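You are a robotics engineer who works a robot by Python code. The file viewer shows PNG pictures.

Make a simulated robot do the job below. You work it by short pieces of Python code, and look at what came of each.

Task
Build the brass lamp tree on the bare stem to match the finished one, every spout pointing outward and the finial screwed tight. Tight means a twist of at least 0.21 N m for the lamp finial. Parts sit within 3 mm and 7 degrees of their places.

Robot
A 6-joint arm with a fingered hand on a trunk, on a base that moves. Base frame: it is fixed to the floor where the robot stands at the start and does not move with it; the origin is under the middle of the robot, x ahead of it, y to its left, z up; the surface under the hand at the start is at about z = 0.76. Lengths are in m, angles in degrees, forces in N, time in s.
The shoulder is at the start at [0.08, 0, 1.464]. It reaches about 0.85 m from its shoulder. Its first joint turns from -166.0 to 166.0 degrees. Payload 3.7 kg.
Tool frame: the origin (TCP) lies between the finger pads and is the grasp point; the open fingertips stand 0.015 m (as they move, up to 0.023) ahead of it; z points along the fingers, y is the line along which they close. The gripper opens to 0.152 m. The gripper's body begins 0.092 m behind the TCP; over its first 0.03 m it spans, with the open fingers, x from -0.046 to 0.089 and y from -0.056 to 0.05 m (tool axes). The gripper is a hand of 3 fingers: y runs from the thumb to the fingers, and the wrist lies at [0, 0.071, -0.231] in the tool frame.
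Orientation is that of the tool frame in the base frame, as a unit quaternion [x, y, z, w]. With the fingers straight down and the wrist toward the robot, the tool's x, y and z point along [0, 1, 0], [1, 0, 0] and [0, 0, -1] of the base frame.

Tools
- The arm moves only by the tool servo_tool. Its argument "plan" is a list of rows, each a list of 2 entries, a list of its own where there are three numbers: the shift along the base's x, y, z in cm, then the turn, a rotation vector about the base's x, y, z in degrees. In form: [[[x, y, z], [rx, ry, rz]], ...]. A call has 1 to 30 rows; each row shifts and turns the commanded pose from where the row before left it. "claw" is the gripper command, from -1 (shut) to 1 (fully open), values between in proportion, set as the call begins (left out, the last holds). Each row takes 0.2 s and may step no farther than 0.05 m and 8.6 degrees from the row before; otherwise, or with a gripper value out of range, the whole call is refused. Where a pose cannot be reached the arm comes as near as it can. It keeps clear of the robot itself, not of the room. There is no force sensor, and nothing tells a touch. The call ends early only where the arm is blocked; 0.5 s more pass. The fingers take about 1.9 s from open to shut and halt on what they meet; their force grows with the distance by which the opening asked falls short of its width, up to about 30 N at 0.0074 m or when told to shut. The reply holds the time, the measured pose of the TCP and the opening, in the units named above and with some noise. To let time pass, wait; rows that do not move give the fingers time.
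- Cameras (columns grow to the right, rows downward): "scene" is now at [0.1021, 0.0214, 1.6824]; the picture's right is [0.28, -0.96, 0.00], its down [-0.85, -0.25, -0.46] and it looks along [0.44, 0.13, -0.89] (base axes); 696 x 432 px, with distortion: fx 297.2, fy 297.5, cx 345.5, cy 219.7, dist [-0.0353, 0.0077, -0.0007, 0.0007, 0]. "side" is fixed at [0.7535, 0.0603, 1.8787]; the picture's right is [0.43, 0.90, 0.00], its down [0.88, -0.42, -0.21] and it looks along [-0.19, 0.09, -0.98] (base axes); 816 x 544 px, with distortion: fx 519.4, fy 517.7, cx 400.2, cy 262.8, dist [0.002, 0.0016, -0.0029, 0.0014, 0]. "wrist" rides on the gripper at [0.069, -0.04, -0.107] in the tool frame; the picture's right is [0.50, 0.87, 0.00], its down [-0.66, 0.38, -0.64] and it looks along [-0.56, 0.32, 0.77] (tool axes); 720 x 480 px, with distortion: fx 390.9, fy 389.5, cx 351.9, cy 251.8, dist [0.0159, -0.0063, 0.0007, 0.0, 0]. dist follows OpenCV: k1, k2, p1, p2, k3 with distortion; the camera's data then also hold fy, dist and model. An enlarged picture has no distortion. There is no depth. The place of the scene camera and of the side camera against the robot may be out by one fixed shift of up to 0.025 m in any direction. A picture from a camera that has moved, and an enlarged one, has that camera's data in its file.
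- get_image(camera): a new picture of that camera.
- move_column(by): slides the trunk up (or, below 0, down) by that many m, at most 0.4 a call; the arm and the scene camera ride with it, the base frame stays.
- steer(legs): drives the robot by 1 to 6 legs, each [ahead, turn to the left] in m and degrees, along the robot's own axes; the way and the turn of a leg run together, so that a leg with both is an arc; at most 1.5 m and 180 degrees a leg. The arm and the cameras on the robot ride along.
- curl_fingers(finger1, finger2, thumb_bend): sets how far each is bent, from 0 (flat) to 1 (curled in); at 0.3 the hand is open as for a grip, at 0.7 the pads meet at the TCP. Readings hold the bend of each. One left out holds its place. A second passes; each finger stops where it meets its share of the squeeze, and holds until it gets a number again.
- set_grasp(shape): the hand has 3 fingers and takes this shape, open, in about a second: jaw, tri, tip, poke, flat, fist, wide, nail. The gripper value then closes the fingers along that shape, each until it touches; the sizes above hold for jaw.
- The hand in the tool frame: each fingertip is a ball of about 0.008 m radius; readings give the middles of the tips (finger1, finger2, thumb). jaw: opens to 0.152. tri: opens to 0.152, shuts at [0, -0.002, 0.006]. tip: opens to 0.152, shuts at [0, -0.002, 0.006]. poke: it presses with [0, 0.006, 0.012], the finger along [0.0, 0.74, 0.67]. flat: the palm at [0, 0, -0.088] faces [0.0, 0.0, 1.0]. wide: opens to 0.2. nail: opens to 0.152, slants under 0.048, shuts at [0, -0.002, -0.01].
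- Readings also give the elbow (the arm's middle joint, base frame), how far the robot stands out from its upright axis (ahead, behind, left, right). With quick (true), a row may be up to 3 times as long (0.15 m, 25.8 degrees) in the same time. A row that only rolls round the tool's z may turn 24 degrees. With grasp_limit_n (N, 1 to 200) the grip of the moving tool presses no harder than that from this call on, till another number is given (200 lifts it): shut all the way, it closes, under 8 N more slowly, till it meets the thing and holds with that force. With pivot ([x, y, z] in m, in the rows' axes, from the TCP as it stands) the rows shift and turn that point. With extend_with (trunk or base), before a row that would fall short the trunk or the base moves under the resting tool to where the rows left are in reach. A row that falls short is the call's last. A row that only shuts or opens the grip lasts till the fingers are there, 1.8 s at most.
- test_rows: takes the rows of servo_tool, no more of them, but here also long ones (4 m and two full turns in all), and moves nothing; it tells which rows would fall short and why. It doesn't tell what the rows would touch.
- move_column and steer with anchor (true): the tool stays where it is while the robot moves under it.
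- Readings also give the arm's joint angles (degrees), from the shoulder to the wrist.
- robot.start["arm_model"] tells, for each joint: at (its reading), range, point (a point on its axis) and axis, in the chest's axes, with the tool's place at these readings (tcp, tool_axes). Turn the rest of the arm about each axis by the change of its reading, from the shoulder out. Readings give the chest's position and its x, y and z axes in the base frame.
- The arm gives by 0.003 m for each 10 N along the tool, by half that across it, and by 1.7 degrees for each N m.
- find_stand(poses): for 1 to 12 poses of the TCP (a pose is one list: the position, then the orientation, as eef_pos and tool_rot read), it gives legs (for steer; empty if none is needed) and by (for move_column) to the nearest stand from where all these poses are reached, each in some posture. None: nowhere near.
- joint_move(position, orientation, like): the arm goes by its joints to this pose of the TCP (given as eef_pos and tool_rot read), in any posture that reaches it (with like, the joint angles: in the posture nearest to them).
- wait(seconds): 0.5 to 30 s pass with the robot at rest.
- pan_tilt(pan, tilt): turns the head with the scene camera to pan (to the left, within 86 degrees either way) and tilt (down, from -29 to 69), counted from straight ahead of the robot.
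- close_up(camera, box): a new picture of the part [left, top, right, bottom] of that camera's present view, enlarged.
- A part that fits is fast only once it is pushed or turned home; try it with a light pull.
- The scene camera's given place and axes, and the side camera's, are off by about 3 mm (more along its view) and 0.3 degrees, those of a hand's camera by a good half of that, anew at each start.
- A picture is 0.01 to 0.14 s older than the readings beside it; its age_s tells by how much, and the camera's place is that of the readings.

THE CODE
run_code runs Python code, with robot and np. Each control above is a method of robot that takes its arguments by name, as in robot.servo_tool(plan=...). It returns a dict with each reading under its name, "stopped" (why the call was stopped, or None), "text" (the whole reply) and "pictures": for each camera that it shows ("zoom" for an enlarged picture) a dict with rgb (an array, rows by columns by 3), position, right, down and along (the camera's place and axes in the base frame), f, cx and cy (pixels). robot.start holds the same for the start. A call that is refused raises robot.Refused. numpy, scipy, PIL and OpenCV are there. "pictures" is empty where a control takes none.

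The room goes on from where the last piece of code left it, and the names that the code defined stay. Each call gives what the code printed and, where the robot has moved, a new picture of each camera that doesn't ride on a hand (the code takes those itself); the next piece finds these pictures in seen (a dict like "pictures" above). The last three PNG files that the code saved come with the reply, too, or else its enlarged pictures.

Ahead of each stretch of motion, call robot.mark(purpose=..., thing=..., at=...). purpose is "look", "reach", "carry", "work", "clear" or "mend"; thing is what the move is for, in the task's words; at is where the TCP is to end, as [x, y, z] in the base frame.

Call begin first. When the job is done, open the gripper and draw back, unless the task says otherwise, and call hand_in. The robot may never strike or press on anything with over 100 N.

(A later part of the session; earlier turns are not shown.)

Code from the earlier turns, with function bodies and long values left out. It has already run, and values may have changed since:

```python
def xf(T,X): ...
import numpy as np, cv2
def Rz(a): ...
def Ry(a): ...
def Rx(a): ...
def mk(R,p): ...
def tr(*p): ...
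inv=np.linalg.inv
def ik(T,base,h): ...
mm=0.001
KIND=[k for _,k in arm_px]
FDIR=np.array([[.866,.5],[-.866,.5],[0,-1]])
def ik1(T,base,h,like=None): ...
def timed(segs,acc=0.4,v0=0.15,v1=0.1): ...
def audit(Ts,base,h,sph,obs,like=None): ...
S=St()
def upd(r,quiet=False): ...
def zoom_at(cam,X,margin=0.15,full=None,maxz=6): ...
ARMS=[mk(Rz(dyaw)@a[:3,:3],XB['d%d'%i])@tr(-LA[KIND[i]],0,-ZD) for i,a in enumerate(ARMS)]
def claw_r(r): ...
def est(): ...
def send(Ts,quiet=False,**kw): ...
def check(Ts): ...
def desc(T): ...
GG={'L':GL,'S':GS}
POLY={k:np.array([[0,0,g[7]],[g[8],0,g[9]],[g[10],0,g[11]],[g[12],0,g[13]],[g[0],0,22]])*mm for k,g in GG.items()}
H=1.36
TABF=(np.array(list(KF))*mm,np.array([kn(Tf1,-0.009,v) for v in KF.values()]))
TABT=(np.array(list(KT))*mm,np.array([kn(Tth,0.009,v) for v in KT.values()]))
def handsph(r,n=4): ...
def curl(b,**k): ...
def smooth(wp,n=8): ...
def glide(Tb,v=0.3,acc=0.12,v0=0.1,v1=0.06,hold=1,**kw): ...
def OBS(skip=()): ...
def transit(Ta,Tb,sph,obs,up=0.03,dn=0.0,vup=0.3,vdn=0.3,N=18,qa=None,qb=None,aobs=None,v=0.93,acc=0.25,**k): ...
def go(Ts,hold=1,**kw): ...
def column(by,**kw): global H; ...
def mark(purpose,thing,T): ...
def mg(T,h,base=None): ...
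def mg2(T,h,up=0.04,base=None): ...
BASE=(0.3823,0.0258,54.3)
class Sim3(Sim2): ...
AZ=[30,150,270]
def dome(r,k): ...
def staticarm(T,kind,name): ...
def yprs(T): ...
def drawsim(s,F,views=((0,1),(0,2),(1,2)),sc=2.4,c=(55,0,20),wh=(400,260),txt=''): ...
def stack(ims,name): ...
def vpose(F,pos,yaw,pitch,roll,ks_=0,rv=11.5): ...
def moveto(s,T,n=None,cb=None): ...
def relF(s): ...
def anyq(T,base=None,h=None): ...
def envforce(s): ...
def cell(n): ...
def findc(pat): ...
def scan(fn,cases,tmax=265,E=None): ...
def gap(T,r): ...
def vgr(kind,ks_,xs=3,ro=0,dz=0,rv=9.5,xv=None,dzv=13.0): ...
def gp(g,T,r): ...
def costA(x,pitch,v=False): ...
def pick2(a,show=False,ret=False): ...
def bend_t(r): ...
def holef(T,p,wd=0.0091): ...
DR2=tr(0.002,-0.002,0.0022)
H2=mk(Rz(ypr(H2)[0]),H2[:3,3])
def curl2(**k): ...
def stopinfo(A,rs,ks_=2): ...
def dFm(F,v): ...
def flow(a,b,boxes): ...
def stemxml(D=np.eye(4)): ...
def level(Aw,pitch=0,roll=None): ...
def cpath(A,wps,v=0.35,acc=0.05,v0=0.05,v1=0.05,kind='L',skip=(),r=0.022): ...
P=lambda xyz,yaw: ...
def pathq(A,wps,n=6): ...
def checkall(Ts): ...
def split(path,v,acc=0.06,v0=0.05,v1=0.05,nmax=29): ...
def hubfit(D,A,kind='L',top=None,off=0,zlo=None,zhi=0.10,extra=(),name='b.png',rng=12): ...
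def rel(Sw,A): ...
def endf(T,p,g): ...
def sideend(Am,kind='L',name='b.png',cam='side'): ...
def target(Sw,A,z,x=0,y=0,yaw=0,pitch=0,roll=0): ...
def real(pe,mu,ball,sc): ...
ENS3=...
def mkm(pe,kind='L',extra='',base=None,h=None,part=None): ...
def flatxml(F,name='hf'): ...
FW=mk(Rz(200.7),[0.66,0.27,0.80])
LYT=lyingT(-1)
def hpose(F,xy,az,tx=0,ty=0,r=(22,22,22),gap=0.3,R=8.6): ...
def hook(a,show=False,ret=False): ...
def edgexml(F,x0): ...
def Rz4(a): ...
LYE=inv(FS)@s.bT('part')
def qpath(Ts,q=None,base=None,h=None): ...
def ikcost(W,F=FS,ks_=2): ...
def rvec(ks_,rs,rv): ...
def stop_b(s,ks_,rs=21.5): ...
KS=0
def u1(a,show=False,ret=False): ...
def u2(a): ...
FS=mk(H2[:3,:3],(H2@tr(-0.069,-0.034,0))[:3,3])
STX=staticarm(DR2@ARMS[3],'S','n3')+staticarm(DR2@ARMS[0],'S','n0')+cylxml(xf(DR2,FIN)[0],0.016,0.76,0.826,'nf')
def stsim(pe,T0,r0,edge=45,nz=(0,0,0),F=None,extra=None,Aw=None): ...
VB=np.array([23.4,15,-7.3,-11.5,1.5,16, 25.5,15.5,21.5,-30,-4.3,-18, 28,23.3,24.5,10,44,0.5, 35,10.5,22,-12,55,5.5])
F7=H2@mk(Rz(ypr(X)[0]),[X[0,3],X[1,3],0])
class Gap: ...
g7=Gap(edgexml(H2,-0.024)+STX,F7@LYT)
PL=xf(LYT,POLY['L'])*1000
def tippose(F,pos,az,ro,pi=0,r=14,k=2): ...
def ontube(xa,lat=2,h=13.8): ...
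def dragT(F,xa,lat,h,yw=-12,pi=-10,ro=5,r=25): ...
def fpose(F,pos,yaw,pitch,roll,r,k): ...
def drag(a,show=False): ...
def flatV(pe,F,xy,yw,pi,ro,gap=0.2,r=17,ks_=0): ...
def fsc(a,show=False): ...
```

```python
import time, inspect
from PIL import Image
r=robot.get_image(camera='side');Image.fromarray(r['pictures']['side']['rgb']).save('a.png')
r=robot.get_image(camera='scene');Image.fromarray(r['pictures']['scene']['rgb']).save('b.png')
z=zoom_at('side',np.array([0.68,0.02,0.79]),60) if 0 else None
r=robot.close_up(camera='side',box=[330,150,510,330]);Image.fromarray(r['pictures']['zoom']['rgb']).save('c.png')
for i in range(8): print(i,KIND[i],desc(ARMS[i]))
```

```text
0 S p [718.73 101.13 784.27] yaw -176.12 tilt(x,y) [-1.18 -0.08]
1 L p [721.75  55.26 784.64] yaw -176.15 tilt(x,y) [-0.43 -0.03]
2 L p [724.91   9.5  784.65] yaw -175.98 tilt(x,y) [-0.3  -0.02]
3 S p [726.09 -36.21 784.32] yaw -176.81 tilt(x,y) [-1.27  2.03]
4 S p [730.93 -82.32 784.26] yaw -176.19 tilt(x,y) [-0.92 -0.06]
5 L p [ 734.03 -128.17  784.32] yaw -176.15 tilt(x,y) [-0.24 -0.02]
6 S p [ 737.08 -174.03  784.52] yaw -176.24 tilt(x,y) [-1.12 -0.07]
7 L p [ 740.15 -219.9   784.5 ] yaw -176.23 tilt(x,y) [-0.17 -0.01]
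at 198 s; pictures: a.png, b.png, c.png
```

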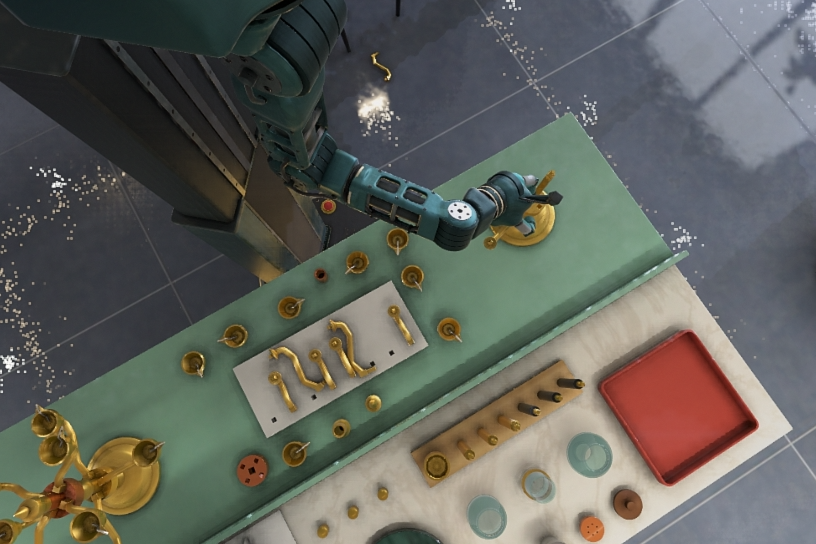

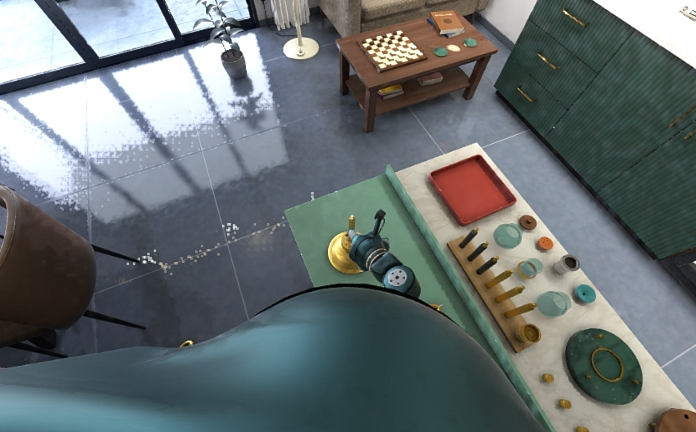

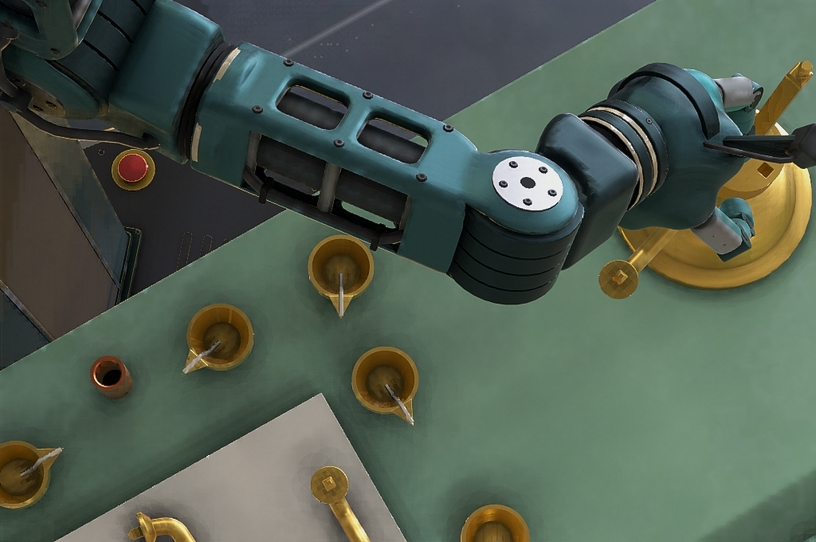

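```python
r=robot.close_up(camera='side',box=[220,275,460,435]);Image.fromarray(r['pictures']['zoom']['rgb']).save('a.png')
r=robot.close_up(camera='side',box=[0,400,210,540]);Image.fromarray(r['pictures']['zoom']['rgb']).save('b.png')
print(POLY); print(GG); print(LYT, LYE)
```

```text
{'L': array([[0.    , 0.    , 0.008 ],
       [0.0287, 0.    , 0.0236],
       [0.0827, 0.    , 0.0056],
       [0.106 , 0.    , 0.0106],
       [0.115 , 0.    , 0.022 ]]), 'S': array([[0.    , 0.    , 0.0081],
       [0.0185, 0.    , 0.0233],
       [0.0503, 0.    , 0.0058],
       [0.0635, 0.    , 0.0095],
       [0.0702, 0.    , 0.022 ]])}
{'L': array([114.9708,  33.6245,  12.9991,   2.8707,  11.2866,  16.9584,   5.9035,   8.0434,  28.7328,  23.596 ,  82.72  ,   5.6234, 106.    ,  10.6179,   7.0048,   7.1827,
         3.0092,  10.0235]), 'S': array([70.1772, 33.6245, 12.9991,  2.8707, 11.2866, 16.9584,  5.9035,  8.1351, 18.4992, 23.275 , 50.3267,  5.8363, 63.5   ,  9.5   ,  7.0048,  7.1827,  3.0092, 10.0235])}
[[ 0.9995  0.0312 -0.0032  0.    ]
 [ 0.      0.1028  0.9947  0.    ]
 [ 0.0314 -0.9942  0.1027  0.0059]
 [ 0.      0.      0.      1.    ]] [[ 0.9977  0.0671 -0.0013 -0.0003]
 [-0.0119  0.1964  0.9804  0.0005]
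 [ 0.066  -0.9782  0.1968 -0.0007]
 [ 0.      0.      0.      1.    ]]
at 198 s; pictures: a.png, b.png
```

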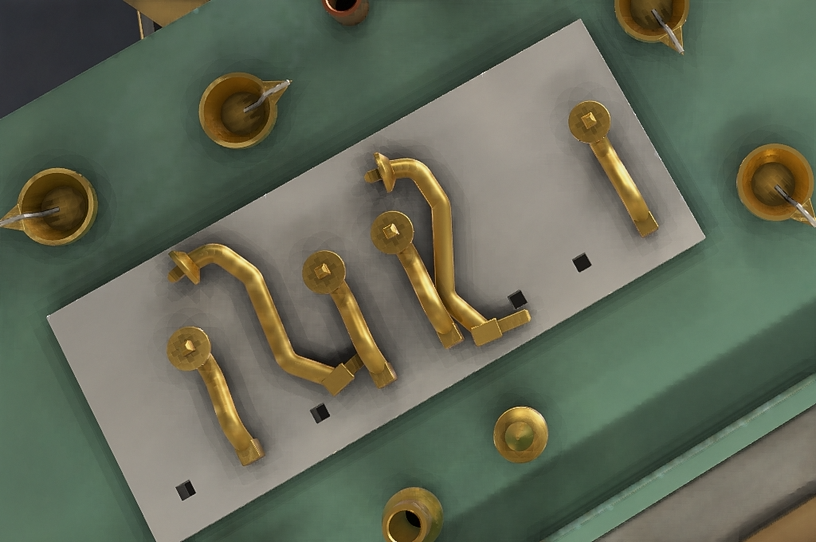

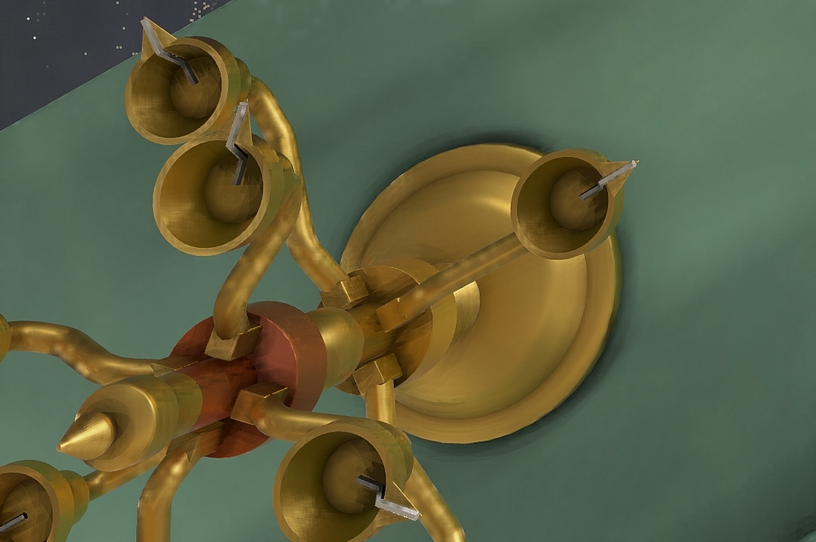

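```python
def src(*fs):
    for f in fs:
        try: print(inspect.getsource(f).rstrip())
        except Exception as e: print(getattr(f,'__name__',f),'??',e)
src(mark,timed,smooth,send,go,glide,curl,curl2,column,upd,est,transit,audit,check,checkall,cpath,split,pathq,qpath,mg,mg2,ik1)
```

```text
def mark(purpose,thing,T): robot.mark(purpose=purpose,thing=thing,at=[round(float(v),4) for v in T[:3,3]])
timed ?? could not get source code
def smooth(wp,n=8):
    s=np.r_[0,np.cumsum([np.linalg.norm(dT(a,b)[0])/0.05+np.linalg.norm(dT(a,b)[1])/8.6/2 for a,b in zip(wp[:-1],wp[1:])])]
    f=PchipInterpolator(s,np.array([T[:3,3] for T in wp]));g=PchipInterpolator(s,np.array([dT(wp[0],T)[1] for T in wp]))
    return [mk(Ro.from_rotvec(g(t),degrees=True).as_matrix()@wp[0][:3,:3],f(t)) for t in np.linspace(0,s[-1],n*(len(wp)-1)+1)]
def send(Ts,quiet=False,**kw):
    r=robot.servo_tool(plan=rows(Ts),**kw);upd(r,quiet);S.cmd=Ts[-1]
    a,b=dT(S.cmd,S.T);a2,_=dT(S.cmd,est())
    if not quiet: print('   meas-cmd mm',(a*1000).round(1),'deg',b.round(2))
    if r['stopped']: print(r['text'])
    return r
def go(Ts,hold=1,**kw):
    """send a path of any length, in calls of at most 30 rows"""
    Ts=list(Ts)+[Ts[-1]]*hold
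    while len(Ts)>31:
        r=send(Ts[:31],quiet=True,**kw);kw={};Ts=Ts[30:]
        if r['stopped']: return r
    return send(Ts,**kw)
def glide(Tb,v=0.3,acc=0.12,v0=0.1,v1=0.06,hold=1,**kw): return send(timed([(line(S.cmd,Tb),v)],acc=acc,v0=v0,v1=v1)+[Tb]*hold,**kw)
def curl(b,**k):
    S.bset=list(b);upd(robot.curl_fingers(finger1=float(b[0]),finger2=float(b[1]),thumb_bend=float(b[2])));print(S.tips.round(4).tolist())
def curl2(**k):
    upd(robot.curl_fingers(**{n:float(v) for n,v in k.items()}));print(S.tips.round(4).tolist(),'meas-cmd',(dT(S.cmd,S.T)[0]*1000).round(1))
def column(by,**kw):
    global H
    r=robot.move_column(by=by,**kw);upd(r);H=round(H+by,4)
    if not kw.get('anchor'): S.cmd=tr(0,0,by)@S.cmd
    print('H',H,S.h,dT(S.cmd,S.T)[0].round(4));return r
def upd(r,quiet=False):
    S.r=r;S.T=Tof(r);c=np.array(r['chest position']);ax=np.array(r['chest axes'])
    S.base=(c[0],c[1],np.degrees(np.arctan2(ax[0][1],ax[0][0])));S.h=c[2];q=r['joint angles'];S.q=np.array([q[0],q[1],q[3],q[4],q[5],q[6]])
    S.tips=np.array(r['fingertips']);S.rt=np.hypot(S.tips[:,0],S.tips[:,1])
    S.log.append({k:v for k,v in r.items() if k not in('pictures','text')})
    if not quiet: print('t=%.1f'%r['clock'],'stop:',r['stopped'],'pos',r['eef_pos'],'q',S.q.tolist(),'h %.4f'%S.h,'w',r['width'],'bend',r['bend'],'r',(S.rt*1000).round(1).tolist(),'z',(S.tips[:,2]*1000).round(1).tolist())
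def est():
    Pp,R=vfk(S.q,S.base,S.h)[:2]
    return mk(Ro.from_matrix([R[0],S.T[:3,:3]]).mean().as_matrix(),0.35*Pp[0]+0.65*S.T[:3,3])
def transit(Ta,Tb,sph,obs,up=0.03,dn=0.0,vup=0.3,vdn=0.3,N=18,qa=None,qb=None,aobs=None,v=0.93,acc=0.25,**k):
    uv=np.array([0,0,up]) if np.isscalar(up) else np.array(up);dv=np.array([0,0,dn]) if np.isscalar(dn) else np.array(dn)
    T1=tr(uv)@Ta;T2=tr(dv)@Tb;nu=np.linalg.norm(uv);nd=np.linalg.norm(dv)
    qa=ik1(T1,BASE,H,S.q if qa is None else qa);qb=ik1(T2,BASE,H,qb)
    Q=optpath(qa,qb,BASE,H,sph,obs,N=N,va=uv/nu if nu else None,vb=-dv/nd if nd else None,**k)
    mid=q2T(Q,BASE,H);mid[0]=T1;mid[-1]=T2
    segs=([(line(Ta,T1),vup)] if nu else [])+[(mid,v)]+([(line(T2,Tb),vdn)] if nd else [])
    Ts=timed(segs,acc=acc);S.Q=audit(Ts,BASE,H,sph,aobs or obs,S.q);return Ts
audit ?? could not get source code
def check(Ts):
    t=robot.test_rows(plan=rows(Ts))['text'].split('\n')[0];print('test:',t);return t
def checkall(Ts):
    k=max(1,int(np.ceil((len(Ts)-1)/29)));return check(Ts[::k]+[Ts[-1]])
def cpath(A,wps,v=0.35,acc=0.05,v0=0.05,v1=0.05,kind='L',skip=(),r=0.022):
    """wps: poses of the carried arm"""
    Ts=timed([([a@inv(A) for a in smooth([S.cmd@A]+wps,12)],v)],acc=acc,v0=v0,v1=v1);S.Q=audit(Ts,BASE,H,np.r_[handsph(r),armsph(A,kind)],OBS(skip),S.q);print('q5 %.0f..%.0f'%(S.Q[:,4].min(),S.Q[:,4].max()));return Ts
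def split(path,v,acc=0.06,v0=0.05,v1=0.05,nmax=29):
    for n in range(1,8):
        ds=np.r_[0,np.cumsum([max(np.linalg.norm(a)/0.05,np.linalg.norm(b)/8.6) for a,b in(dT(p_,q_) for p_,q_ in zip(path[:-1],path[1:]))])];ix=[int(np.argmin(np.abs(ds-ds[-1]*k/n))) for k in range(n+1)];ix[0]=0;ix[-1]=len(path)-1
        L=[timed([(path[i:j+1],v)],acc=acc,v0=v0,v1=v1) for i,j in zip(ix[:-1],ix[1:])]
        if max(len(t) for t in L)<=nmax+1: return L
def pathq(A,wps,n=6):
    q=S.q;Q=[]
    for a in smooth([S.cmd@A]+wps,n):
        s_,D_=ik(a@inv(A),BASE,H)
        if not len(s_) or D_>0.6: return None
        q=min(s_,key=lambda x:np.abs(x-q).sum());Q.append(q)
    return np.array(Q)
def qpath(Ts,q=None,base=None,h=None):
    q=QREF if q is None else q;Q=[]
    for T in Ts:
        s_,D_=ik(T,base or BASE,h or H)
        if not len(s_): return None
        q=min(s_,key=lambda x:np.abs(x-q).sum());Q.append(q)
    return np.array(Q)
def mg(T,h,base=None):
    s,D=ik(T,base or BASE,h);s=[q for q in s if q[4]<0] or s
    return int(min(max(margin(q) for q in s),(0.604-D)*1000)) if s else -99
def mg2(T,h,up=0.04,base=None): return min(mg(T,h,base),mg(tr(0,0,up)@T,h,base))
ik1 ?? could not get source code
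at 198 s; pictures: none, as the robot has not moved
```

```python
import re
import ast
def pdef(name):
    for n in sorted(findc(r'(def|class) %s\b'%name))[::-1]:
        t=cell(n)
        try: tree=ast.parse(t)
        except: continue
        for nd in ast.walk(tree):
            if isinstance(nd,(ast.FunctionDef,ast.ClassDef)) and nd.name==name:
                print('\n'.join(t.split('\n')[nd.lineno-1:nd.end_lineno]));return
for n in['timed','audit','Gap','Sim3','ik1','masked','over','efit','optpath','line','dT','cem']: pdef(n)
```

```text
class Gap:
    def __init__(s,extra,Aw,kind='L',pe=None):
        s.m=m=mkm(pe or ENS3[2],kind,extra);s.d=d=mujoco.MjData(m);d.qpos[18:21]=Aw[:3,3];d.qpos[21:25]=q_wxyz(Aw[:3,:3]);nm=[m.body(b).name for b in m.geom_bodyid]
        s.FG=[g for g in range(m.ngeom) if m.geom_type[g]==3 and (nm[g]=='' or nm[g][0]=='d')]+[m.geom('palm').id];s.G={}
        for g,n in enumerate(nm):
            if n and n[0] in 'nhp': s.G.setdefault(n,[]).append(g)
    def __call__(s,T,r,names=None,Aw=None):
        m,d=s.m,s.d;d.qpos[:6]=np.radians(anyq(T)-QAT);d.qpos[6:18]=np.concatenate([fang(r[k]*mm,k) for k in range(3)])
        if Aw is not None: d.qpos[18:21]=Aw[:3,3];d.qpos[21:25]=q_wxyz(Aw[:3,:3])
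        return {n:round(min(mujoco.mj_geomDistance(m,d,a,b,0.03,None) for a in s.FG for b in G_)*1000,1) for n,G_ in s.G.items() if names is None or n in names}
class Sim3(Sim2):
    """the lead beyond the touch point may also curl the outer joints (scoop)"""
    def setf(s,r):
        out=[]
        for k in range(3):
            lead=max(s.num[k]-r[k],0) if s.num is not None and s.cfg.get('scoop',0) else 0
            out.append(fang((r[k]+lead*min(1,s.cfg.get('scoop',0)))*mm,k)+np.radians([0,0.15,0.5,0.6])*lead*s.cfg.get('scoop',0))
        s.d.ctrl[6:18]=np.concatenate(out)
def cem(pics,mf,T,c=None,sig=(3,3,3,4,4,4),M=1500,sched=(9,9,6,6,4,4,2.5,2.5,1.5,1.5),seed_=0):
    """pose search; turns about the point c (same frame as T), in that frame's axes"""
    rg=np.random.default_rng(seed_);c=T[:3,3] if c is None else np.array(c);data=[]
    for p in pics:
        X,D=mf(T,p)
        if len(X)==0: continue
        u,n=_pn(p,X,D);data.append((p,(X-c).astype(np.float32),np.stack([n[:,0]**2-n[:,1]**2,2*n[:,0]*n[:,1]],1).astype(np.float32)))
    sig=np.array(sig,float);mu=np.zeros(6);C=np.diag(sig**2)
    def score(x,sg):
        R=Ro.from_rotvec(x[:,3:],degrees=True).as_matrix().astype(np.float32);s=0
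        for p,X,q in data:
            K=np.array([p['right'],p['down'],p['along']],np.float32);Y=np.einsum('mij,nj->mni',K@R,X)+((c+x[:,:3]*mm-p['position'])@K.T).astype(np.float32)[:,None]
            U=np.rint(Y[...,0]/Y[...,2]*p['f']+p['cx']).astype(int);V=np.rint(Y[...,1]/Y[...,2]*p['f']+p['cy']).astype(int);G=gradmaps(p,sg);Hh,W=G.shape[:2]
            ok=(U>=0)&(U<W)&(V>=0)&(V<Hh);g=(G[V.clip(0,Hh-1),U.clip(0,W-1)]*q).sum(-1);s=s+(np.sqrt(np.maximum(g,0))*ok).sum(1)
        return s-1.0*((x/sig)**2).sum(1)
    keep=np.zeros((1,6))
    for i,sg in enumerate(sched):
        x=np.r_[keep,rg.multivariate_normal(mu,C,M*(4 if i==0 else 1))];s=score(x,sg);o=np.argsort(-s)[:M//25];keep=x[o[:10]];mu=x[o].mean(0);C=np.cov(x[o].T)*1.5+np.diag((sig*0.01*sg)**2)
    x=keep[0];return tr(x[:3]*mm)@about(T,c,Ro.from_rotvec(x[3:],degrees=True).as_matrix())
at 198 s; pictures: none, as the robot has not moved
```

```python
for n in['timed','audit','ik1','masked','over','efit','optpath','line','dT']: pdef(n)
```

```text
at 198 s; pictures: none, as the robot has not moved
```

```python
print(re.findall(r'body name="(\w+)"',STX),KS,PL)
def st1(a,show=False,ret=False):
    pe,(xa,lat,h,yw,pi,ro,dx,dy,h2),nz=a;pe=ENS3[pe] if isinstance(pe,(int,np.integer)) else pe
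    T1=dragT(F7,xa+nz,lat+nz*1.5,h,yw,pi,ro);T0=tr(0,0,0.012)@T1;m=mkm(pe,extra=edgexml(H2,-0.024)+STX)
    s=Sim3(m,anyq(T0),[25,55,55],Aw=F7@tr(0,0,0.0001)@LYT).setup(pe[1]['cfg']);s.Tc=T0;s.F=H2;s.curl([25,55,55],0.1,30);I=[];rec=lambda t:I.append(drawsim(s,H2,c=(50,10,15),sc=1.7,txt=t+' %s'%relF(s))) if show else None
    Fm=[0];cb=lambda i,s:Fm.append(envforce(s))
    moveto(s,T1,3,cb);s.step(0.1);rec('down')
    moveto(s,dFm(H2,[-1,-8,h2-h])@T1,3,cb);rec('a');moveto(s,dFm(H2,[dx,dy,h2-h])@T1,8,cb);s.step(0.1);rec('end');moveto(s,dFm(H2,[0,4,20])@s.Tc,3);s.step(0.2);rec('up')
    r=yprs(inv(H2)@s.bT('part')@inv(LYT))
    if show: stack(I,'a.png')
    if ret: return s
    return np.r_[abs(r[5])<5,abs(r[1]+34)<5,abs(r[3])<8,max(Fm)<1,max(Fm),r]
print(st1((2,(61,11,9,-12,-12,5,-15,-48,2),0),show=True).round(1))
for yw,pi,ro in[(-12,-12,5),(-12,-5,5),(-12,0,5),(0,-12,5),(-25,-12,5),(-12,-12,-5),(-12,-12,15),(-12,-20,5),(15,-12,5)]:
    T=dragT(F7,61,11,9,yw,pi,ro);print(yw,pi,ro,[mg(T,h_) for h_ in(1.46,1.479)],[mg(dFm(H2,[-15,-48,-7])@T,h_) for h_ in(1.46,1.479)],[q.round(0).tolist() for q in ik(T,BASE,1.479)[0]][:2])
```

```text
['n3', 'n0', 'nf'] 0 [[ -0.026    8.0007   6.7264]
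 [ 28.6424  23.471    9.2268]
 [ 82.661    5.5936   9.0761]
 [105.9134  10.5617  10.3204]
 [114.8431  21.8835  11.7716]]
[  1.    1.    1.    0.   18.3   3.3 -33.5  23.5  -4.5  -0.5  -0.6]
-12 -12 5 [0, 4] [4, 8] [[85.0, 11.0, 62.0, 22.0, -110.0, 50.0], [85.0, 11.0, 62.0, -158.0, 110.0, -130.0]]
-12 -5 5 [2, 7] [7, 11] [[87.0, 5.0, 71.0, 22.0, -108.0, 46.0], [87.0, 5.0, 71.0, -158.0, 108.0, -134.0]]
-12 0 5 [5, 9] [10, 14] [[88.0, 1.0, 76.0, 22.0, -105.0, 43.0], [88.0, 1.0, 76.0, -158.0, 105.0, -137.0]]
0 -12 5 [-2, 2] [0, 5] [[83.0, 11.0, 61.0, 15.0, -113.0, 41.0], [83.0, 11.0, 61.0, -165.0, 113.0, -139.0]]
-25 -12 5 [4, 8] [9, 13] [[88.0, 9.0, 64.0, 28.0, -107.0, 60.0], [88.0, 9.0, 64.0, -152.0, 107.0, -120.0]]
-12 -12 -5 [-2, 2] [1, 5] [[92.0, 15.0, 54.0, 25.0, -113.0, 41.0], [92.0, 15.0, 54.0, -155.0, 113.0, -139.0]]
-12 -12 15 [3, 8] [7, 12] [[79.0, 9.0, 66.0, 17.0, -107.0, 59.0], [79.0, 9.0, 66.0, -163.0, 107.0, -121.0]]
-12 -20 5 [0, 4] [2, 8] [[84.0, 19.0, 47.0, 21.0, -110.0, 53.0], [84.0, 19.0, 47.0, -159.0, 110.0, -127.0]]
15 -12 5 [-5, 0] [-2, 2] [[80.0, 12.0, 61.0, 7.0, -115.0, 28.0], [80.0, 12.0, 61.0, -173.0, 115.0, -152.0]]
at 198 s; pictures: a.png
```

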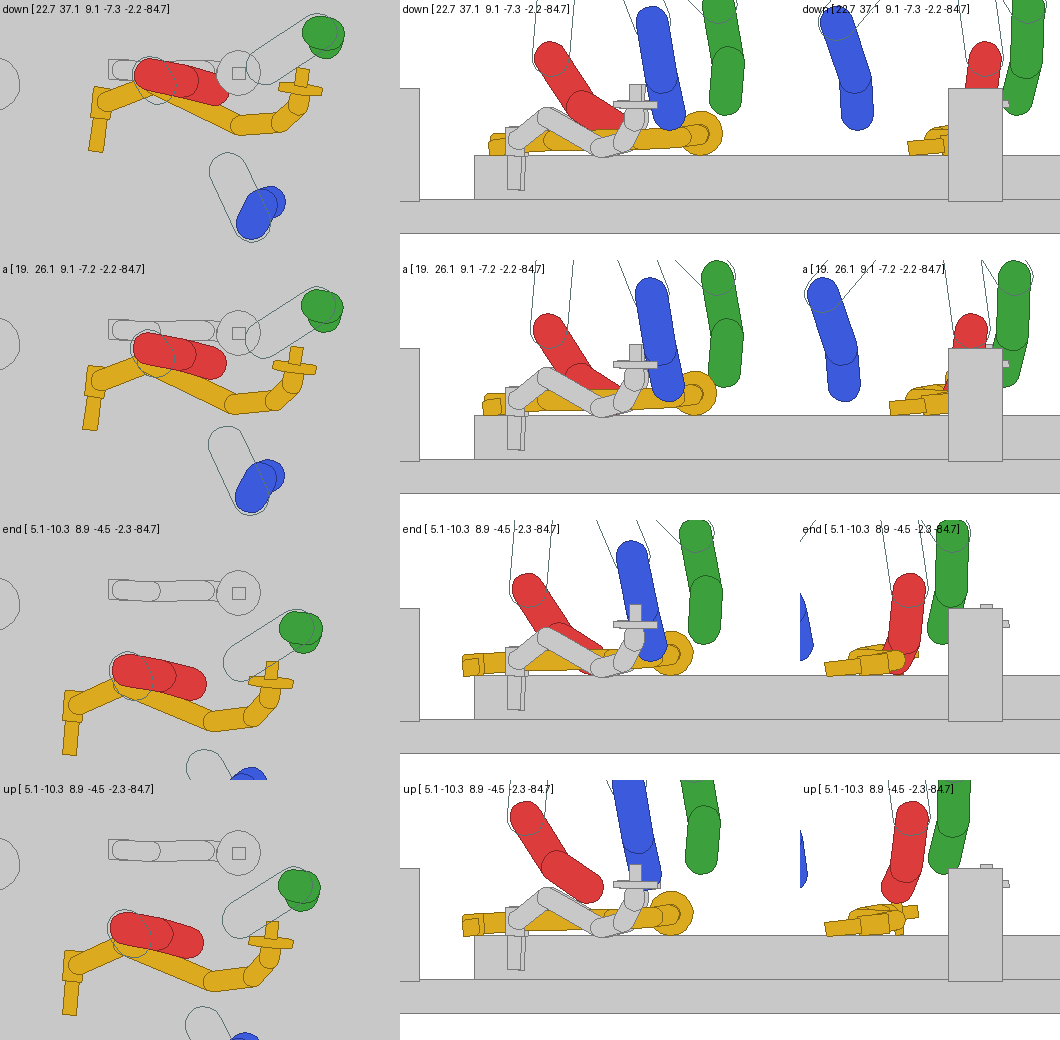

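```python
g7=Gap(edgexml(H2,-0.024)+STX+staticarm(DR2@ARMS[4],'S','n4'),F7@LYT)
H0=H;H=1.479
res=[]
for yw in(-35,-25,-12,0):
  for pi in(-20,-12,-6):
    for ro in(-15,-5,5,15):
      for rt in(40,55,75):
        T1=dragT(F7,61,11,9,yw,pi,ro);r=[25,60,rt]
        try:
            a=g7(T1,r,('n3','n4'),Aw=F7@LYT);Te=dFm(H2,[-15,-48,-4])@T1;b=g7(Te,r,('n0','nf'));c=g7(dFm(H2,[-8,-30,-4])@T1,r,('n0',));m_=mg(T1,1.479)
        except Exception as e: continue
        res.append((min(a['n3'],b['n0']/3,c['n0']/3,m_/3),yw,pi,ro,rt,a,b['n0'],c['n0'],m_))
res.sort(key=lambda x:-x[0])
for x in res[:14]: print(x)
H=H0
```

```text
(-2.6, 0, -6, 15, 40, {'n3': -2.6, 'n4': 29.5}, -7.3, 5.7, 8)
(-2.6, 0, -6, 15, 55, {'n3': -2.6, 'n4': 29.5}, -6.1, 4.6, 8)
(-2.6, 0, -6, 15, 75, {'n3': -2.6, 'n4': 29.5}, -3.6, 4.7, 8)
(-2.6999999999999997, 0, -12, 15, 75, {'n3': -2.5, 'n4': 28.0}, -8.1, 1.3, 5)
(-3.4, 0, -20, 15, 40, {'n3': -2.4, 'n4': 26.2}, -10.2, 4.6, 4)
(-3.466666666666667, 0, -12, 15, 40, {'n3': -2.5, 'n4': 28.0}, -10.4, 3.4, 5)
(-3.733333333333333, 0, -12, 15, 55, {'n3': -2.5, 'n4': 28.0}, -11.2, 3.0, 5)
(-4.2, 0, -6, 5, 40, {'n3': -4.2, 'n4': 28.9}, 0.1, 16.3, 3)
(-4.2, 0, -6, 5, 55, {'n3': -4.2, 'n4': 28.9}, -1.9, 14.7, 3)
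(-4.2, 0, -6, 5, 75, {'n3': -4.2, 'n4': 28.9}, -1.5, 12.0, 3)
(-4.333333333333333, 0, -20, 15, 75, {'n3': -2.4, 'n4': 26.2}, -13.0, -2.9, 4)
(-4.5, 0, -12, 5, 40, {'n3': -4.5, 'n4': 26.3}, -0.3, 16.9, 2)
(-4.5, 0, -12, 5, 55, {'n3': -4.5, 'n4': 26.3}, -4.0, 13.4, 2)
(-4.5, 0, -12, 5, 75, {'n3': -4.5, 'n4': 26.3}, -4.8, 9.2, 2)
at 198 s; pictures: none, as the robot has not moved
```

```python
g7=Gap(edgexml(H2,-0.024)+STX+staticarm(DR2@ARMS[4],'S','n4')+staticarm(DR2@ARMS[6],'S','n6'),F7@LYT)
def pushT(F,xa,lat,h,yw,pi,ro,r,k=2): return fpose(F,ontube(xa,lat,h),yw,pi,ro,r,k)
res=[]
for xa in(54,58):
 for yw in(90,105,120,135):
  for pi in(-30,-22):
    for ro in(-10,0,10):
      for rp in(45,60):
        T1=pushT(F7,xa,11,9,yw,pi,ro,rp);r=[44,40,rp]
        try:
            a=g7(T1,r,('n3','n4','n6','nf'),Aw=F7@LYT);Te=dFm(H2,[-15,-48,-4])@T1;b=g7(Te,r,('n0','nf','n3','n4'));c=g7(dFm(H2,[-8,-25,-4])@T1,r,('n3','n4'));m_=mg(T1,1.46)
        except Exception as e: continue
        o=min(a['n4'],a['n6'],a['nf'],*b.values(),*c.values())
        res.append((round(min(a['n3'],o/3,m_/3),1),xa,yw,pi,ro,rp,a['n3'],o,m_,ik1(T1,BASE,H,S.q).round(0).tolist()))
res.sort(key=lambda x:-x[0])
for x in res[:14]: print(x)
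print(ik1(vpose(FS,VB[:3],*VB[3:6],0),BASE,H,S.q).round(0))
```

```text
(1.9, 58, 90, -30, -10, 60, 1.9, 8.3, 15, [76.0, 4.0, 83.0, 6.0, -99.0, 73.0])
(1.9, 58, 90, -30, 10, 60, 1.9, 6.4, 32, [84.0, -11.0, 98.0, 13.0, -83.0, 62.0])
(1.8, 58, 90, -30, 0, 60, 1.9, 5.3, 22, [79.0, -4.0, 93.0, 9.0, -92.0, 68.0])
(1.7, 58, 105, -30, -10, 60, 1.7, 8.0, 14, [74.0, 2.0, 84.0, 3.0, -101.0, 59.0])
(1.3, 58, 120, -30, -10, 60, 1.3, 15.9, 13, [73.0, 1.0, 86.0, 0.0, -101.0, 46.0])
(1.0, 58, 120, -30, -10, 45, 1.0, 5.8, 15, [71.0, -1.0, 86.0, 0.0, -100.0, 47.0])
(0.8, 58, 90, -22, 0, 60, 2.2, 2.4, 18, [86.0, -1.0, 89.0, 16.0, -97.0, 62.0])
(0.8, 58, 105, -30, 0, 60, 1.8, 2.3, 20, [80.0, -4.0, 93.0, 8.0, -95.0, 53.0])
(0.8, 58, 120, -22, -10, 60, 0.8, 9.2, 9, [77.0, 6.0, 80.0, 4.0, -106.0, 42.0])
(0.7, 58, 105, -30, -10, 45, 1.3, 2.2, 16, [72.0, 1.0, 84.0, 4.0, -99.0, 61.0])
(0.7, 58, 120, -22, -10, 45, 1.4, 2.0, 10, [76.0, 4.0, 81.0, 5.0, -105.0, 44.0])
(0.4, 54, 120, -22, -10, 60, 0.4, 6.1, 9, [77.0, 7.0, 79.0, 4.0, -105.0, 42.0])
(0.3, 54, 120, -22, 0, 60, 0.3, 5.3, 12, [84.0, 1.0, 86.0, 10.0, -102.0, 34.0])
(0.3, 54, 135, -22, -10, 60, 0.3, 3.5, 8, [75.0, 6.0, 80.0, -0.0, -106.0, 29.0])
[ 63.  20.  49.  18. -88.  57.]
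at 198 s; pictures: none, as the robot has not moved
```

```python
STX2=STX+staticarm(DR2@ARMS[4],'S','n4')
def st1(a,show=False,ret=False):
    pe,(xa,lat,h,yw,pi,ro,dx,dy,h2),nz=a;pe=ENS3[pe] if isinstance(pe,(int,np.integer)) else pe;r0=[44,44,60]
    T1=pushT(F7,xa+nz,lat+nz*1.5,h,yw,pi,ro,60);T0=tr(0,0,0.012)@T1;m=mkm(pe,extra=edgexml(H2,-0.024)+STX2)
    s=Sim3(m,anyq(T0),r0,Aw=F7@tr(0,0,0.0001)@LYT).setup(pe[1]['cfg']);s.Tc=T0;s.F=H2;s.curl(r0,0.1,30);I=[];rec=lambda t:I.append(drawsim(s,H2,c=(50,25,25),sc=1.4,txt=t+' %s'%relF(s))) if show else None
    Fm=[0];cb=lambda i,s:Fm.append(envforce(s))
    moveto(s,T1,3,cb);s.step(0.1);rec('down')
    moveto(s,dFm(H2,[-1,-8,h2-h])@T1,3,cb);rec('a');moveto(s,dFm(H2,[dx,dy,h2-h])@T1,8,cb);s.step(0.1);rec('end');moveto(s,dFm(H2,[0,4,20])@s.Tc,3);s.step(0.2);rec('up')
    r=yprs(inv(H2)@s.bT('part')@inv(LYT))
    if show: stack(I,'a.png')
    if ret: return s
    return np.r_[abs(r[5])<5,abs(r[1]+34)<5,abs(r[3])<8,max(Fm)<1,max(Fm),r]
print(st1((2,(58,10.5,9.8,105,-30,-10,-15,-48,3),0),show=True).round(1))
scan(st1,[(58,10.5,9.8,105,-30,-10,-15,-50,3),(58,10.5,9.8,105,-30,-10,-20,-50,3),(58,10.5,9.8,105,-30,-10,-25,-50,2)],E=ENS3)
```

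```text
[  1.    0.    1.    0.    2.8   2.8 -41.5  23.5  -3.8  -0.5  -0.7]
(58, 10.5, 9.8, 105, -30, -10, -15, -50, 3) ok [8, 3, 9, 9] med [0.0, 4.8, -39.8, 23.6, -2.7, -0.5, -0.7]
(58, 10.5, 9.8, 105, -30, -10, -20, -50, 3) ok [1, 2, 12, 9] med [0.0, 2.3, -37.5, 23.5, -1.8, -0.6, -0.7]
(58, 10.5, 9.8, 105, -30, -10, -25, -50, 2) ok [0, 1, 12, 8] med
at 198 s; pictures: a.png
```

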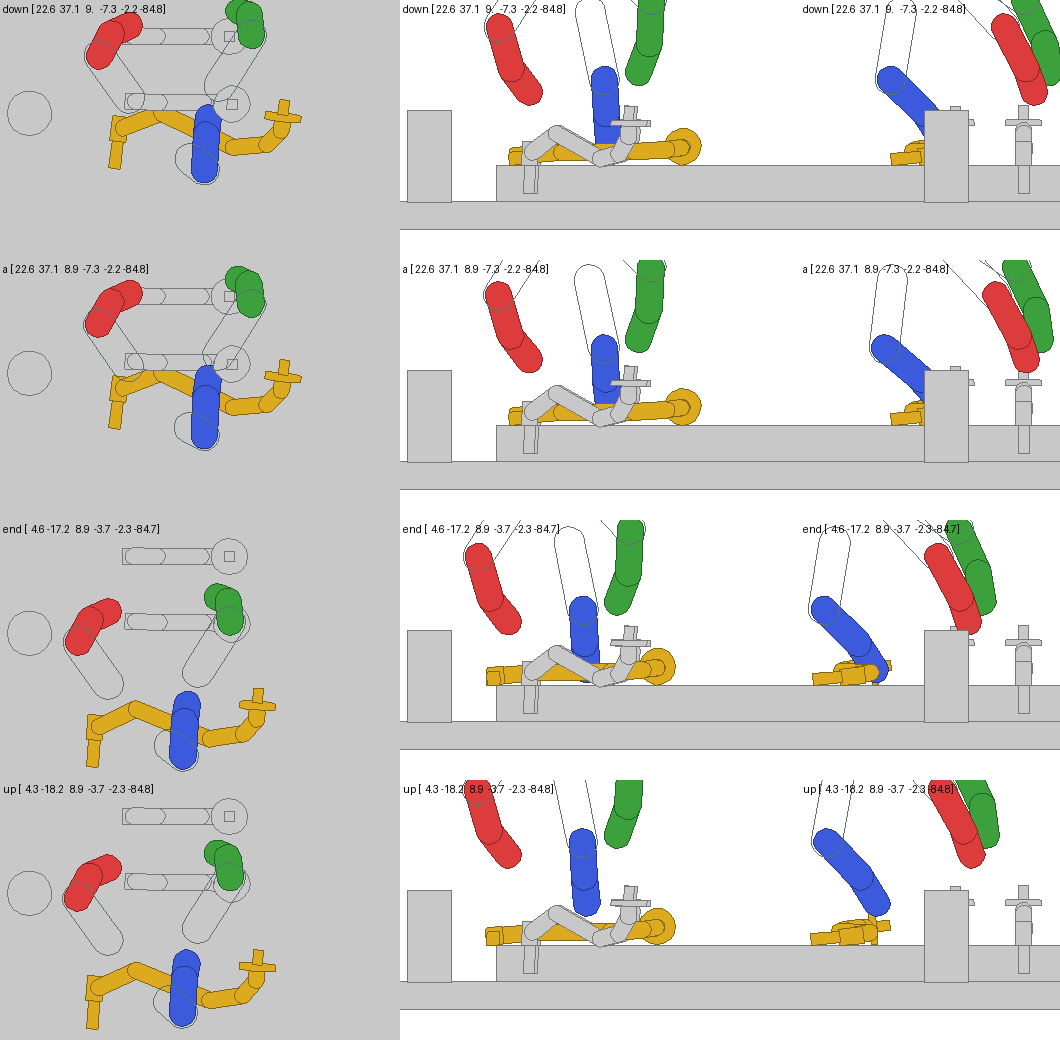

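```python
F7b=H2@tr(-0.022,-0.034,0)@Rz4(-3)
def lyF(s): 
    """lying frame (x,y,yaw) of the part"""
    X=inv(s.F)@s.bT('part');hp=xf(X,POLY['L'][1])[0];u=X[:3,0];yw=np.degrees(np.arctan2(u[1],u[0]));return hp*1000,yw
def st2(a,show=False,ret=False):
    pe,(xv,zv,yw,pi,lim,rn),nz=a;pe=ENS3[pe] if isinstance(pe,(int,np.integer)) else pe
    T1=vpose(F7b,[xv+nz,23.3+nz,zv],yw,pi,0,0);T0=tr(0,0,0.016)@T1;m=mkm(pe,extra=edgexml(H2,-0.024)+STX2);r0=rvec(0,44,21)
    s=Sim3(m,anyq(T0),r0,Aw=F7b@tr(0,0,0.0001)@LYT).setup(pe[1]['cfg']);s.Tc=T0;s.F=FS;s.curl(r0,0.1,lim);I=[];rec=lambda t:I.append(drawsim(s,FS,c=(70,15,20),sc=1.6,txt=t+' %s'%relF(s))) if show else None
    Fm=[0];cb=lambda i,s:Fm.append(envforce(s))
    moveto(s,T1,3,cb);s.curl(rvec(0,44,rn),0.6,lim);rec('closed');ra=relF(s)
    moveto(s,vpose(FS,[xv,23.3,zv],yw,pi,0,0),8,cb);s.step(0.1);rec('dragged');s.curl(r0,0.8,lim);s.step(0.2);rec('open');r=relF(s)
    moveto(s,vpose(FS,VB[:3],*VB[3:6],0),5,cb);rec('W0');r2=relF(s)
    if show: stack(I,'a.png')
    if ret: return s
    return np.r_[abs(r[0]-28.3)<3,abs(r[1]-23.3)<3,abs(r[3])<5,max(Fm)<1,max(Fm),r,r2[:2]]
print(st2((2,(26,11.5,-5,5,8,8),0),show=True).round(1))
scan(st2,[(26,11.5,-5,5,8,8),(26,11.5,-5,5,4,8),(22,11.5,-5,5,6,8),(26,11.5,-5,0,6,13),(30,11.5,-5,5,6,13)],E=ENS3)
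```

```text
[  0.    0.    0.    0.    7.9  31.3  27.8   5.9 -29.4  -3.8 -78.6  27.7  21. ]
(26, 11.5, -5, 5, 8, 8) ok [9, 11, 0, 8] med [0.0, 28.2, 25.1, 5.9, -17.8, -3.8, -78.6, 27.0, 22.3]
(26, 11.5, -5, 5, 4, 8) ok [11, 12, 0, 11] med [0.0, 27.7, 25.6, 5.9, -12.5, -3.8, -78.6, 26.3, 22.5]
(22, 11.5, -5, 5, 6, 8) ok [8, 11, 0, 11] med [0.0, 28.4, 25.0, 5.8, -32.4, -3.8, -78.7, 26.4, 21.8]
(26, 11.5, -5, 0, 6, 13) ok [11, 12, 0, 12] med [0.0, 27.3, 23.9, 5.9, -7.2, -3.8, -78.6, 26.7, 22.0]
(30, 11.5, -5, 5, 6, 13) ok [12, 12, 5, 12] med [0.0, 27.6, 23.9, 5.9, 5.6, -3.8, -78.6, 27.2, 21.7]
at 198 s; pictures: a.png
```

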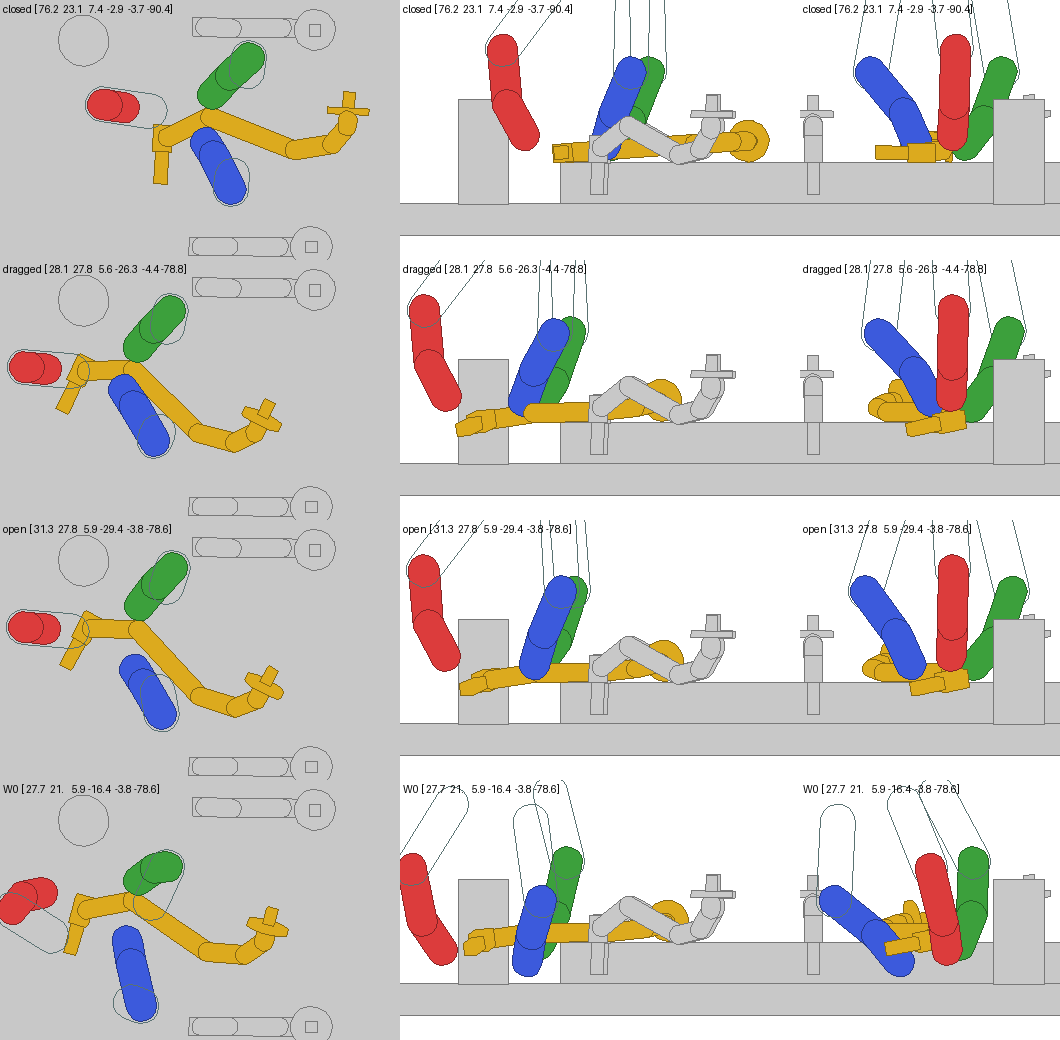

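```python
def pinchT(F,xv,zv,yw,pi,nz=0): return vpose(F,[xv+nz,23.47-0.331*(xv-28.64)+nz,zv],yw,pi,0,0)
def st2(a,show=False,ret=False):
    pe,(xv,zv,yw,pi,lim,rn),nz=a;pe=ENS3[pe] if isinstance(pe,(int,np.integer)) else pe
    T1=pinchT(F7b,xv,zv,yw,pi,nz);T0=tr(0,0,0.016)@T1;m=mkm(pe,extra=edgexml(H2,-0.024)+STX2);r0=rvec(0,44,21)
    s=Sim3(m,anyq(T0),r0,Aw=F7b@tr(0,0,0.0001)@LYT).setup(pe[1]['cfg']);s.Tc=T0;s.F=FS;s.curl(r0,0.1,lim);I=[];rec=lambda t:I.append(drawsim(s,FS,c=(70,15,20),sc=1.6,txt=t+' %s'%relF(s))) if show else None
    Fm=[0];cb=lambda i,s:Fm.append(envforce(s))
    moveto(s,T1,3,cb);s.curl(rvec(0,44,rn),0.6,lim);rec('closed');ra=relF(s)
    moveto(s,pinchT(FS,xv,zv,yw,pi),8,cb);s.step(0.1);rec('dragged');s.curl(r0,0.8,lim);s.step(0.2);rec('open');r=relF(s)
    moveto(s,vpose(FS,[24,21,7],-12,2,8,0),3,cb);moveto(s,vpose(FS,VB[:3],*VB[3:6],0),4,cb);rec('W0');r2=relF(s)
    if show: stack(I,'a.png')
    if ret: return s
    return np.r_[abs(r[0]-28.3)<3,abs(r[1]-23.3)<3,abs(r[3])<5,max(Fm)<1,max(Fm),r,r2[:4]]
print(st2((2,(34,11.5,-18,3,6,12),0),show=True).round(1))
scan(st2,[(34,11.5,-18,3,6,12),(34,11.5,-18,3,6,8),(37,11.5,-18,3,6,12),(34,11.5,-15,0,8,10)],E=ENS3)
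print([mg(pinchT(F,34,11.5,-18,3),H) for F in(F7b,FS)])
```

```text
[  1.    1.    1.    1.    0.   28.3  24.7   5.9  -3.4  -3.8 -78.6  27.1  20.9   5.9   1.8]
(34, 11.5, -18, 3, 6, 12) ok [12, 12, 12, 12] med [0.0, 28.0, 23.5, 5.9, 0.4, -3.8, -78.6, 27.4, 21.5, 5.9, 2.7]
(34, 11.5, -18, 3, 6, 8) ok [10, 12, 6, 10] med [0.0, 28.5, 24.8, 5.9, -3.6, -3.8, -78.6, 27.2, 21.8, 5.9, 0.6]
(37, 11.5, -18, 3, 6, 12) ok [11, 12, 12, 12] med [0.0, 28.2, 23.6, 5.9, 0.3, -3.8, -78.6, 27.6, 21.5, 5.9, 2.7]
(34, 11.5, -15, 0, 8, 10) ok [9, 12, 11, 9] med [0.0, 28.2, 23.3, 5.9, 1.0, -3.8, -78.6, 27.5, 21.7, 5.9, 3.2]
[13, 17]
at 198 s; pictures: a.png
```

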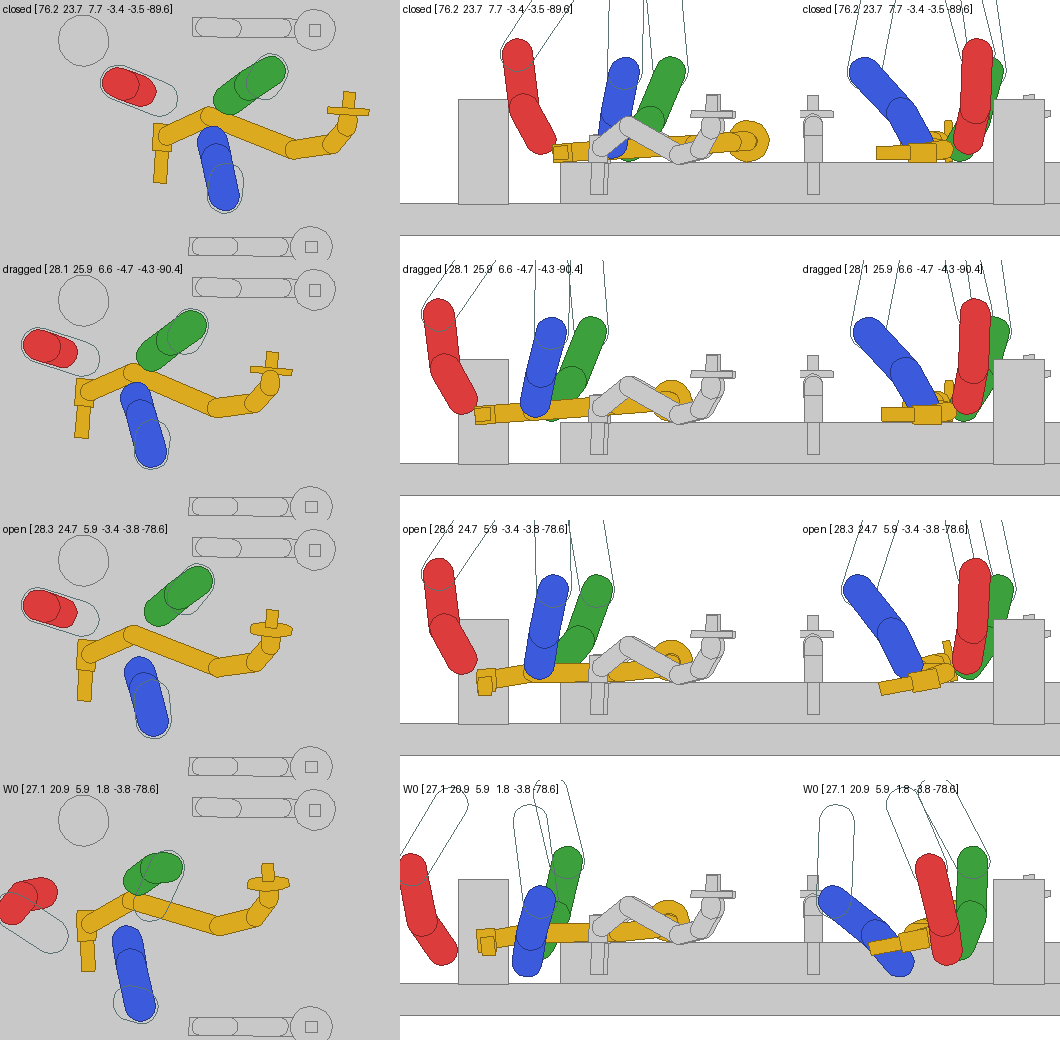

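```python
WB=VB.reshape(4,6)
def chain(a):
    pe,c,nz=a;s=st2((pe,c,nz),ret=True);Fm=[0];cb=lambda i,s:Fm.append(envforce(s));s.curl(rvec(0,44,8),0.6,10)
    for w in WB[1:]: moveto(s,vpose(FS,w[:3],*w[3:],0),5,cb)
    r=relF(s);return np.r_[abs(r[5])<15,abs(r[5])<8,1,max(Fm)<1,r,stop_b(s,0)]
scan(chain,[(34,11.5,-18,3,6,12)],E=ENS3)
TP1=pushT(F7,58,10.5,9.8,105,-30,-10,60);print(desc(TP1),desc(S.cmd))
Th=tr(0,0,0.035)@TP1
Ts=transit(S.cmd,Th,handsph(0.055),OBS(),up=0.0,dn=0.02,clear=0.03);print(len(Ts));print([(T[:3,3]*1000).round(0).tolist() for T in Ts[::3]]);print(S.Q[::3].round(0));checkall(Ts)
```

```text
Traceback (most recent call last):
  File "code359", line 1, in pinchT
    def pinchT(F,xv,zv,yw,pi,nz=0): return vpose(F,[xv+nz,23.47-0.331*(xv-28.64)+nz,zv],yw,pi,0,0)
                                           ~~~~~^^^^^^^^^^^^^^^^^^^^^^^^^^^^^^^^^^^^^^^^^^^^^^^^^^
  File "code239", line 26, in vpose
    kv=[k for k in range(3) if k!=ks_];M=(dome(rv,kv[0])+dome(rv,kv[1]))/2;R=Rz(yaw)@Rx(roll)@Ry(pitch)@Rz(180)@Rx(180)@Rz(-AZ[ks_])
                                          ~~~~^^^^^^^^^^
  File "code235", line 2, in dome
    def dome(r,k): return capr(np.full(3,float(r)))[k][0]
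                          ~~~~^^^^^^^^^^^^^^^^^^^^^
  File "code127", line 11, in capr
    def capr(r): return caps3([chain(ri*mm,k) for k,ri in enumerate(np.broadcast_to(r,3))])
                               ~~~~~^^^^^^^^^
TypeError: chain() takes 1 positional argument but 2 were given
at 198 s; pictures: none, as the robot has not moved
```

```python
chain_sim=chain
def chain(r,k):
    R_,Kn=TABT if k==2 else TABF
    return np.array([[r,0.006]]+[[np.interp(r,R_,Kn[:,i,j]) for j in(0,1)] for i in(0,1)]+[[0.038,-0.087]])
scan(chain_sim,[(34,11.5,-18,3,6,12)],E=ENS3)
TP1=pushT(F7,58,10.5,9.8,105,-30,-10,60);print(desc(TP1),desc(S.cmd))
Th=tr(0,0,0.035)@TP1
Ts=transit(S.cmd,Th,handsph(0.055),OBS(),up=0.0,dn=0.02,clear=0.03);print(len(Ts));print([(T[:3,3]*1000).round(0).tolist() for T in Ts[::3]]);print(S.Q[::3].round(0));checkall(Ts)
print([(r_,round(bend_t(r_),3),round(claw_r(r_*mm),3)) for r_ in(12,21,44,60)])
```

```text
(34, 11.5, -18, 3, 6, 12) ok [12, 12, 12, 12] med [38.6, 10.4, 37.0, -2.2, 13.8, 1.0, 8.3, 0.5, 27.4]
p [690.19 -75.93 840.58] yaw 11.70 tilt(x,y) [ -2.63 -29.8 ] p [590.07 402.96 921.32] yaw 22.71 tilt(x,y) [ 6.43 28.79]
rows 18 margin 2 q4min 93 q2min -14 maxdq 8 tilt 31 zmax 0.931 {'stem': '-11@0', 'stud': '-9@0', 'a3p': '13@18', 'a3d': '19@18', 'L3t1': '23@0'}
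19
[[590.0, 403.0, 921.0], [604.0, 355.0, 911.0], [666.0, 251.0, 917.0], [701.0, 122.0, 924.0], [702.0, -9.0, 931.0], [691.0, -75.0, 907.0], [690.0, -76.0, 876.0]]
[[  14.  -13.  104.   63.  -67.   81.]
 [  25.  -14.  105.   63.  -73.   89.]
 [  48.  -13.  110.   57.  -85.   98.]
 [  64.  -10.  115.   42.  -97.   94.]
 [  73.   -5.  114.   22. -108.   81.]
 [  75.    0.  102.    5. -112.   64.]
 [  74.    2.   93.    4. -108.   60.]]
test: every row is in reach
[(12, 0.687, -0.895), (21, 0.639, -0.658), (44, 0.518, -0.053), (60, 0.434, 0.368)]
at 198 s; pictures: scene, side
```

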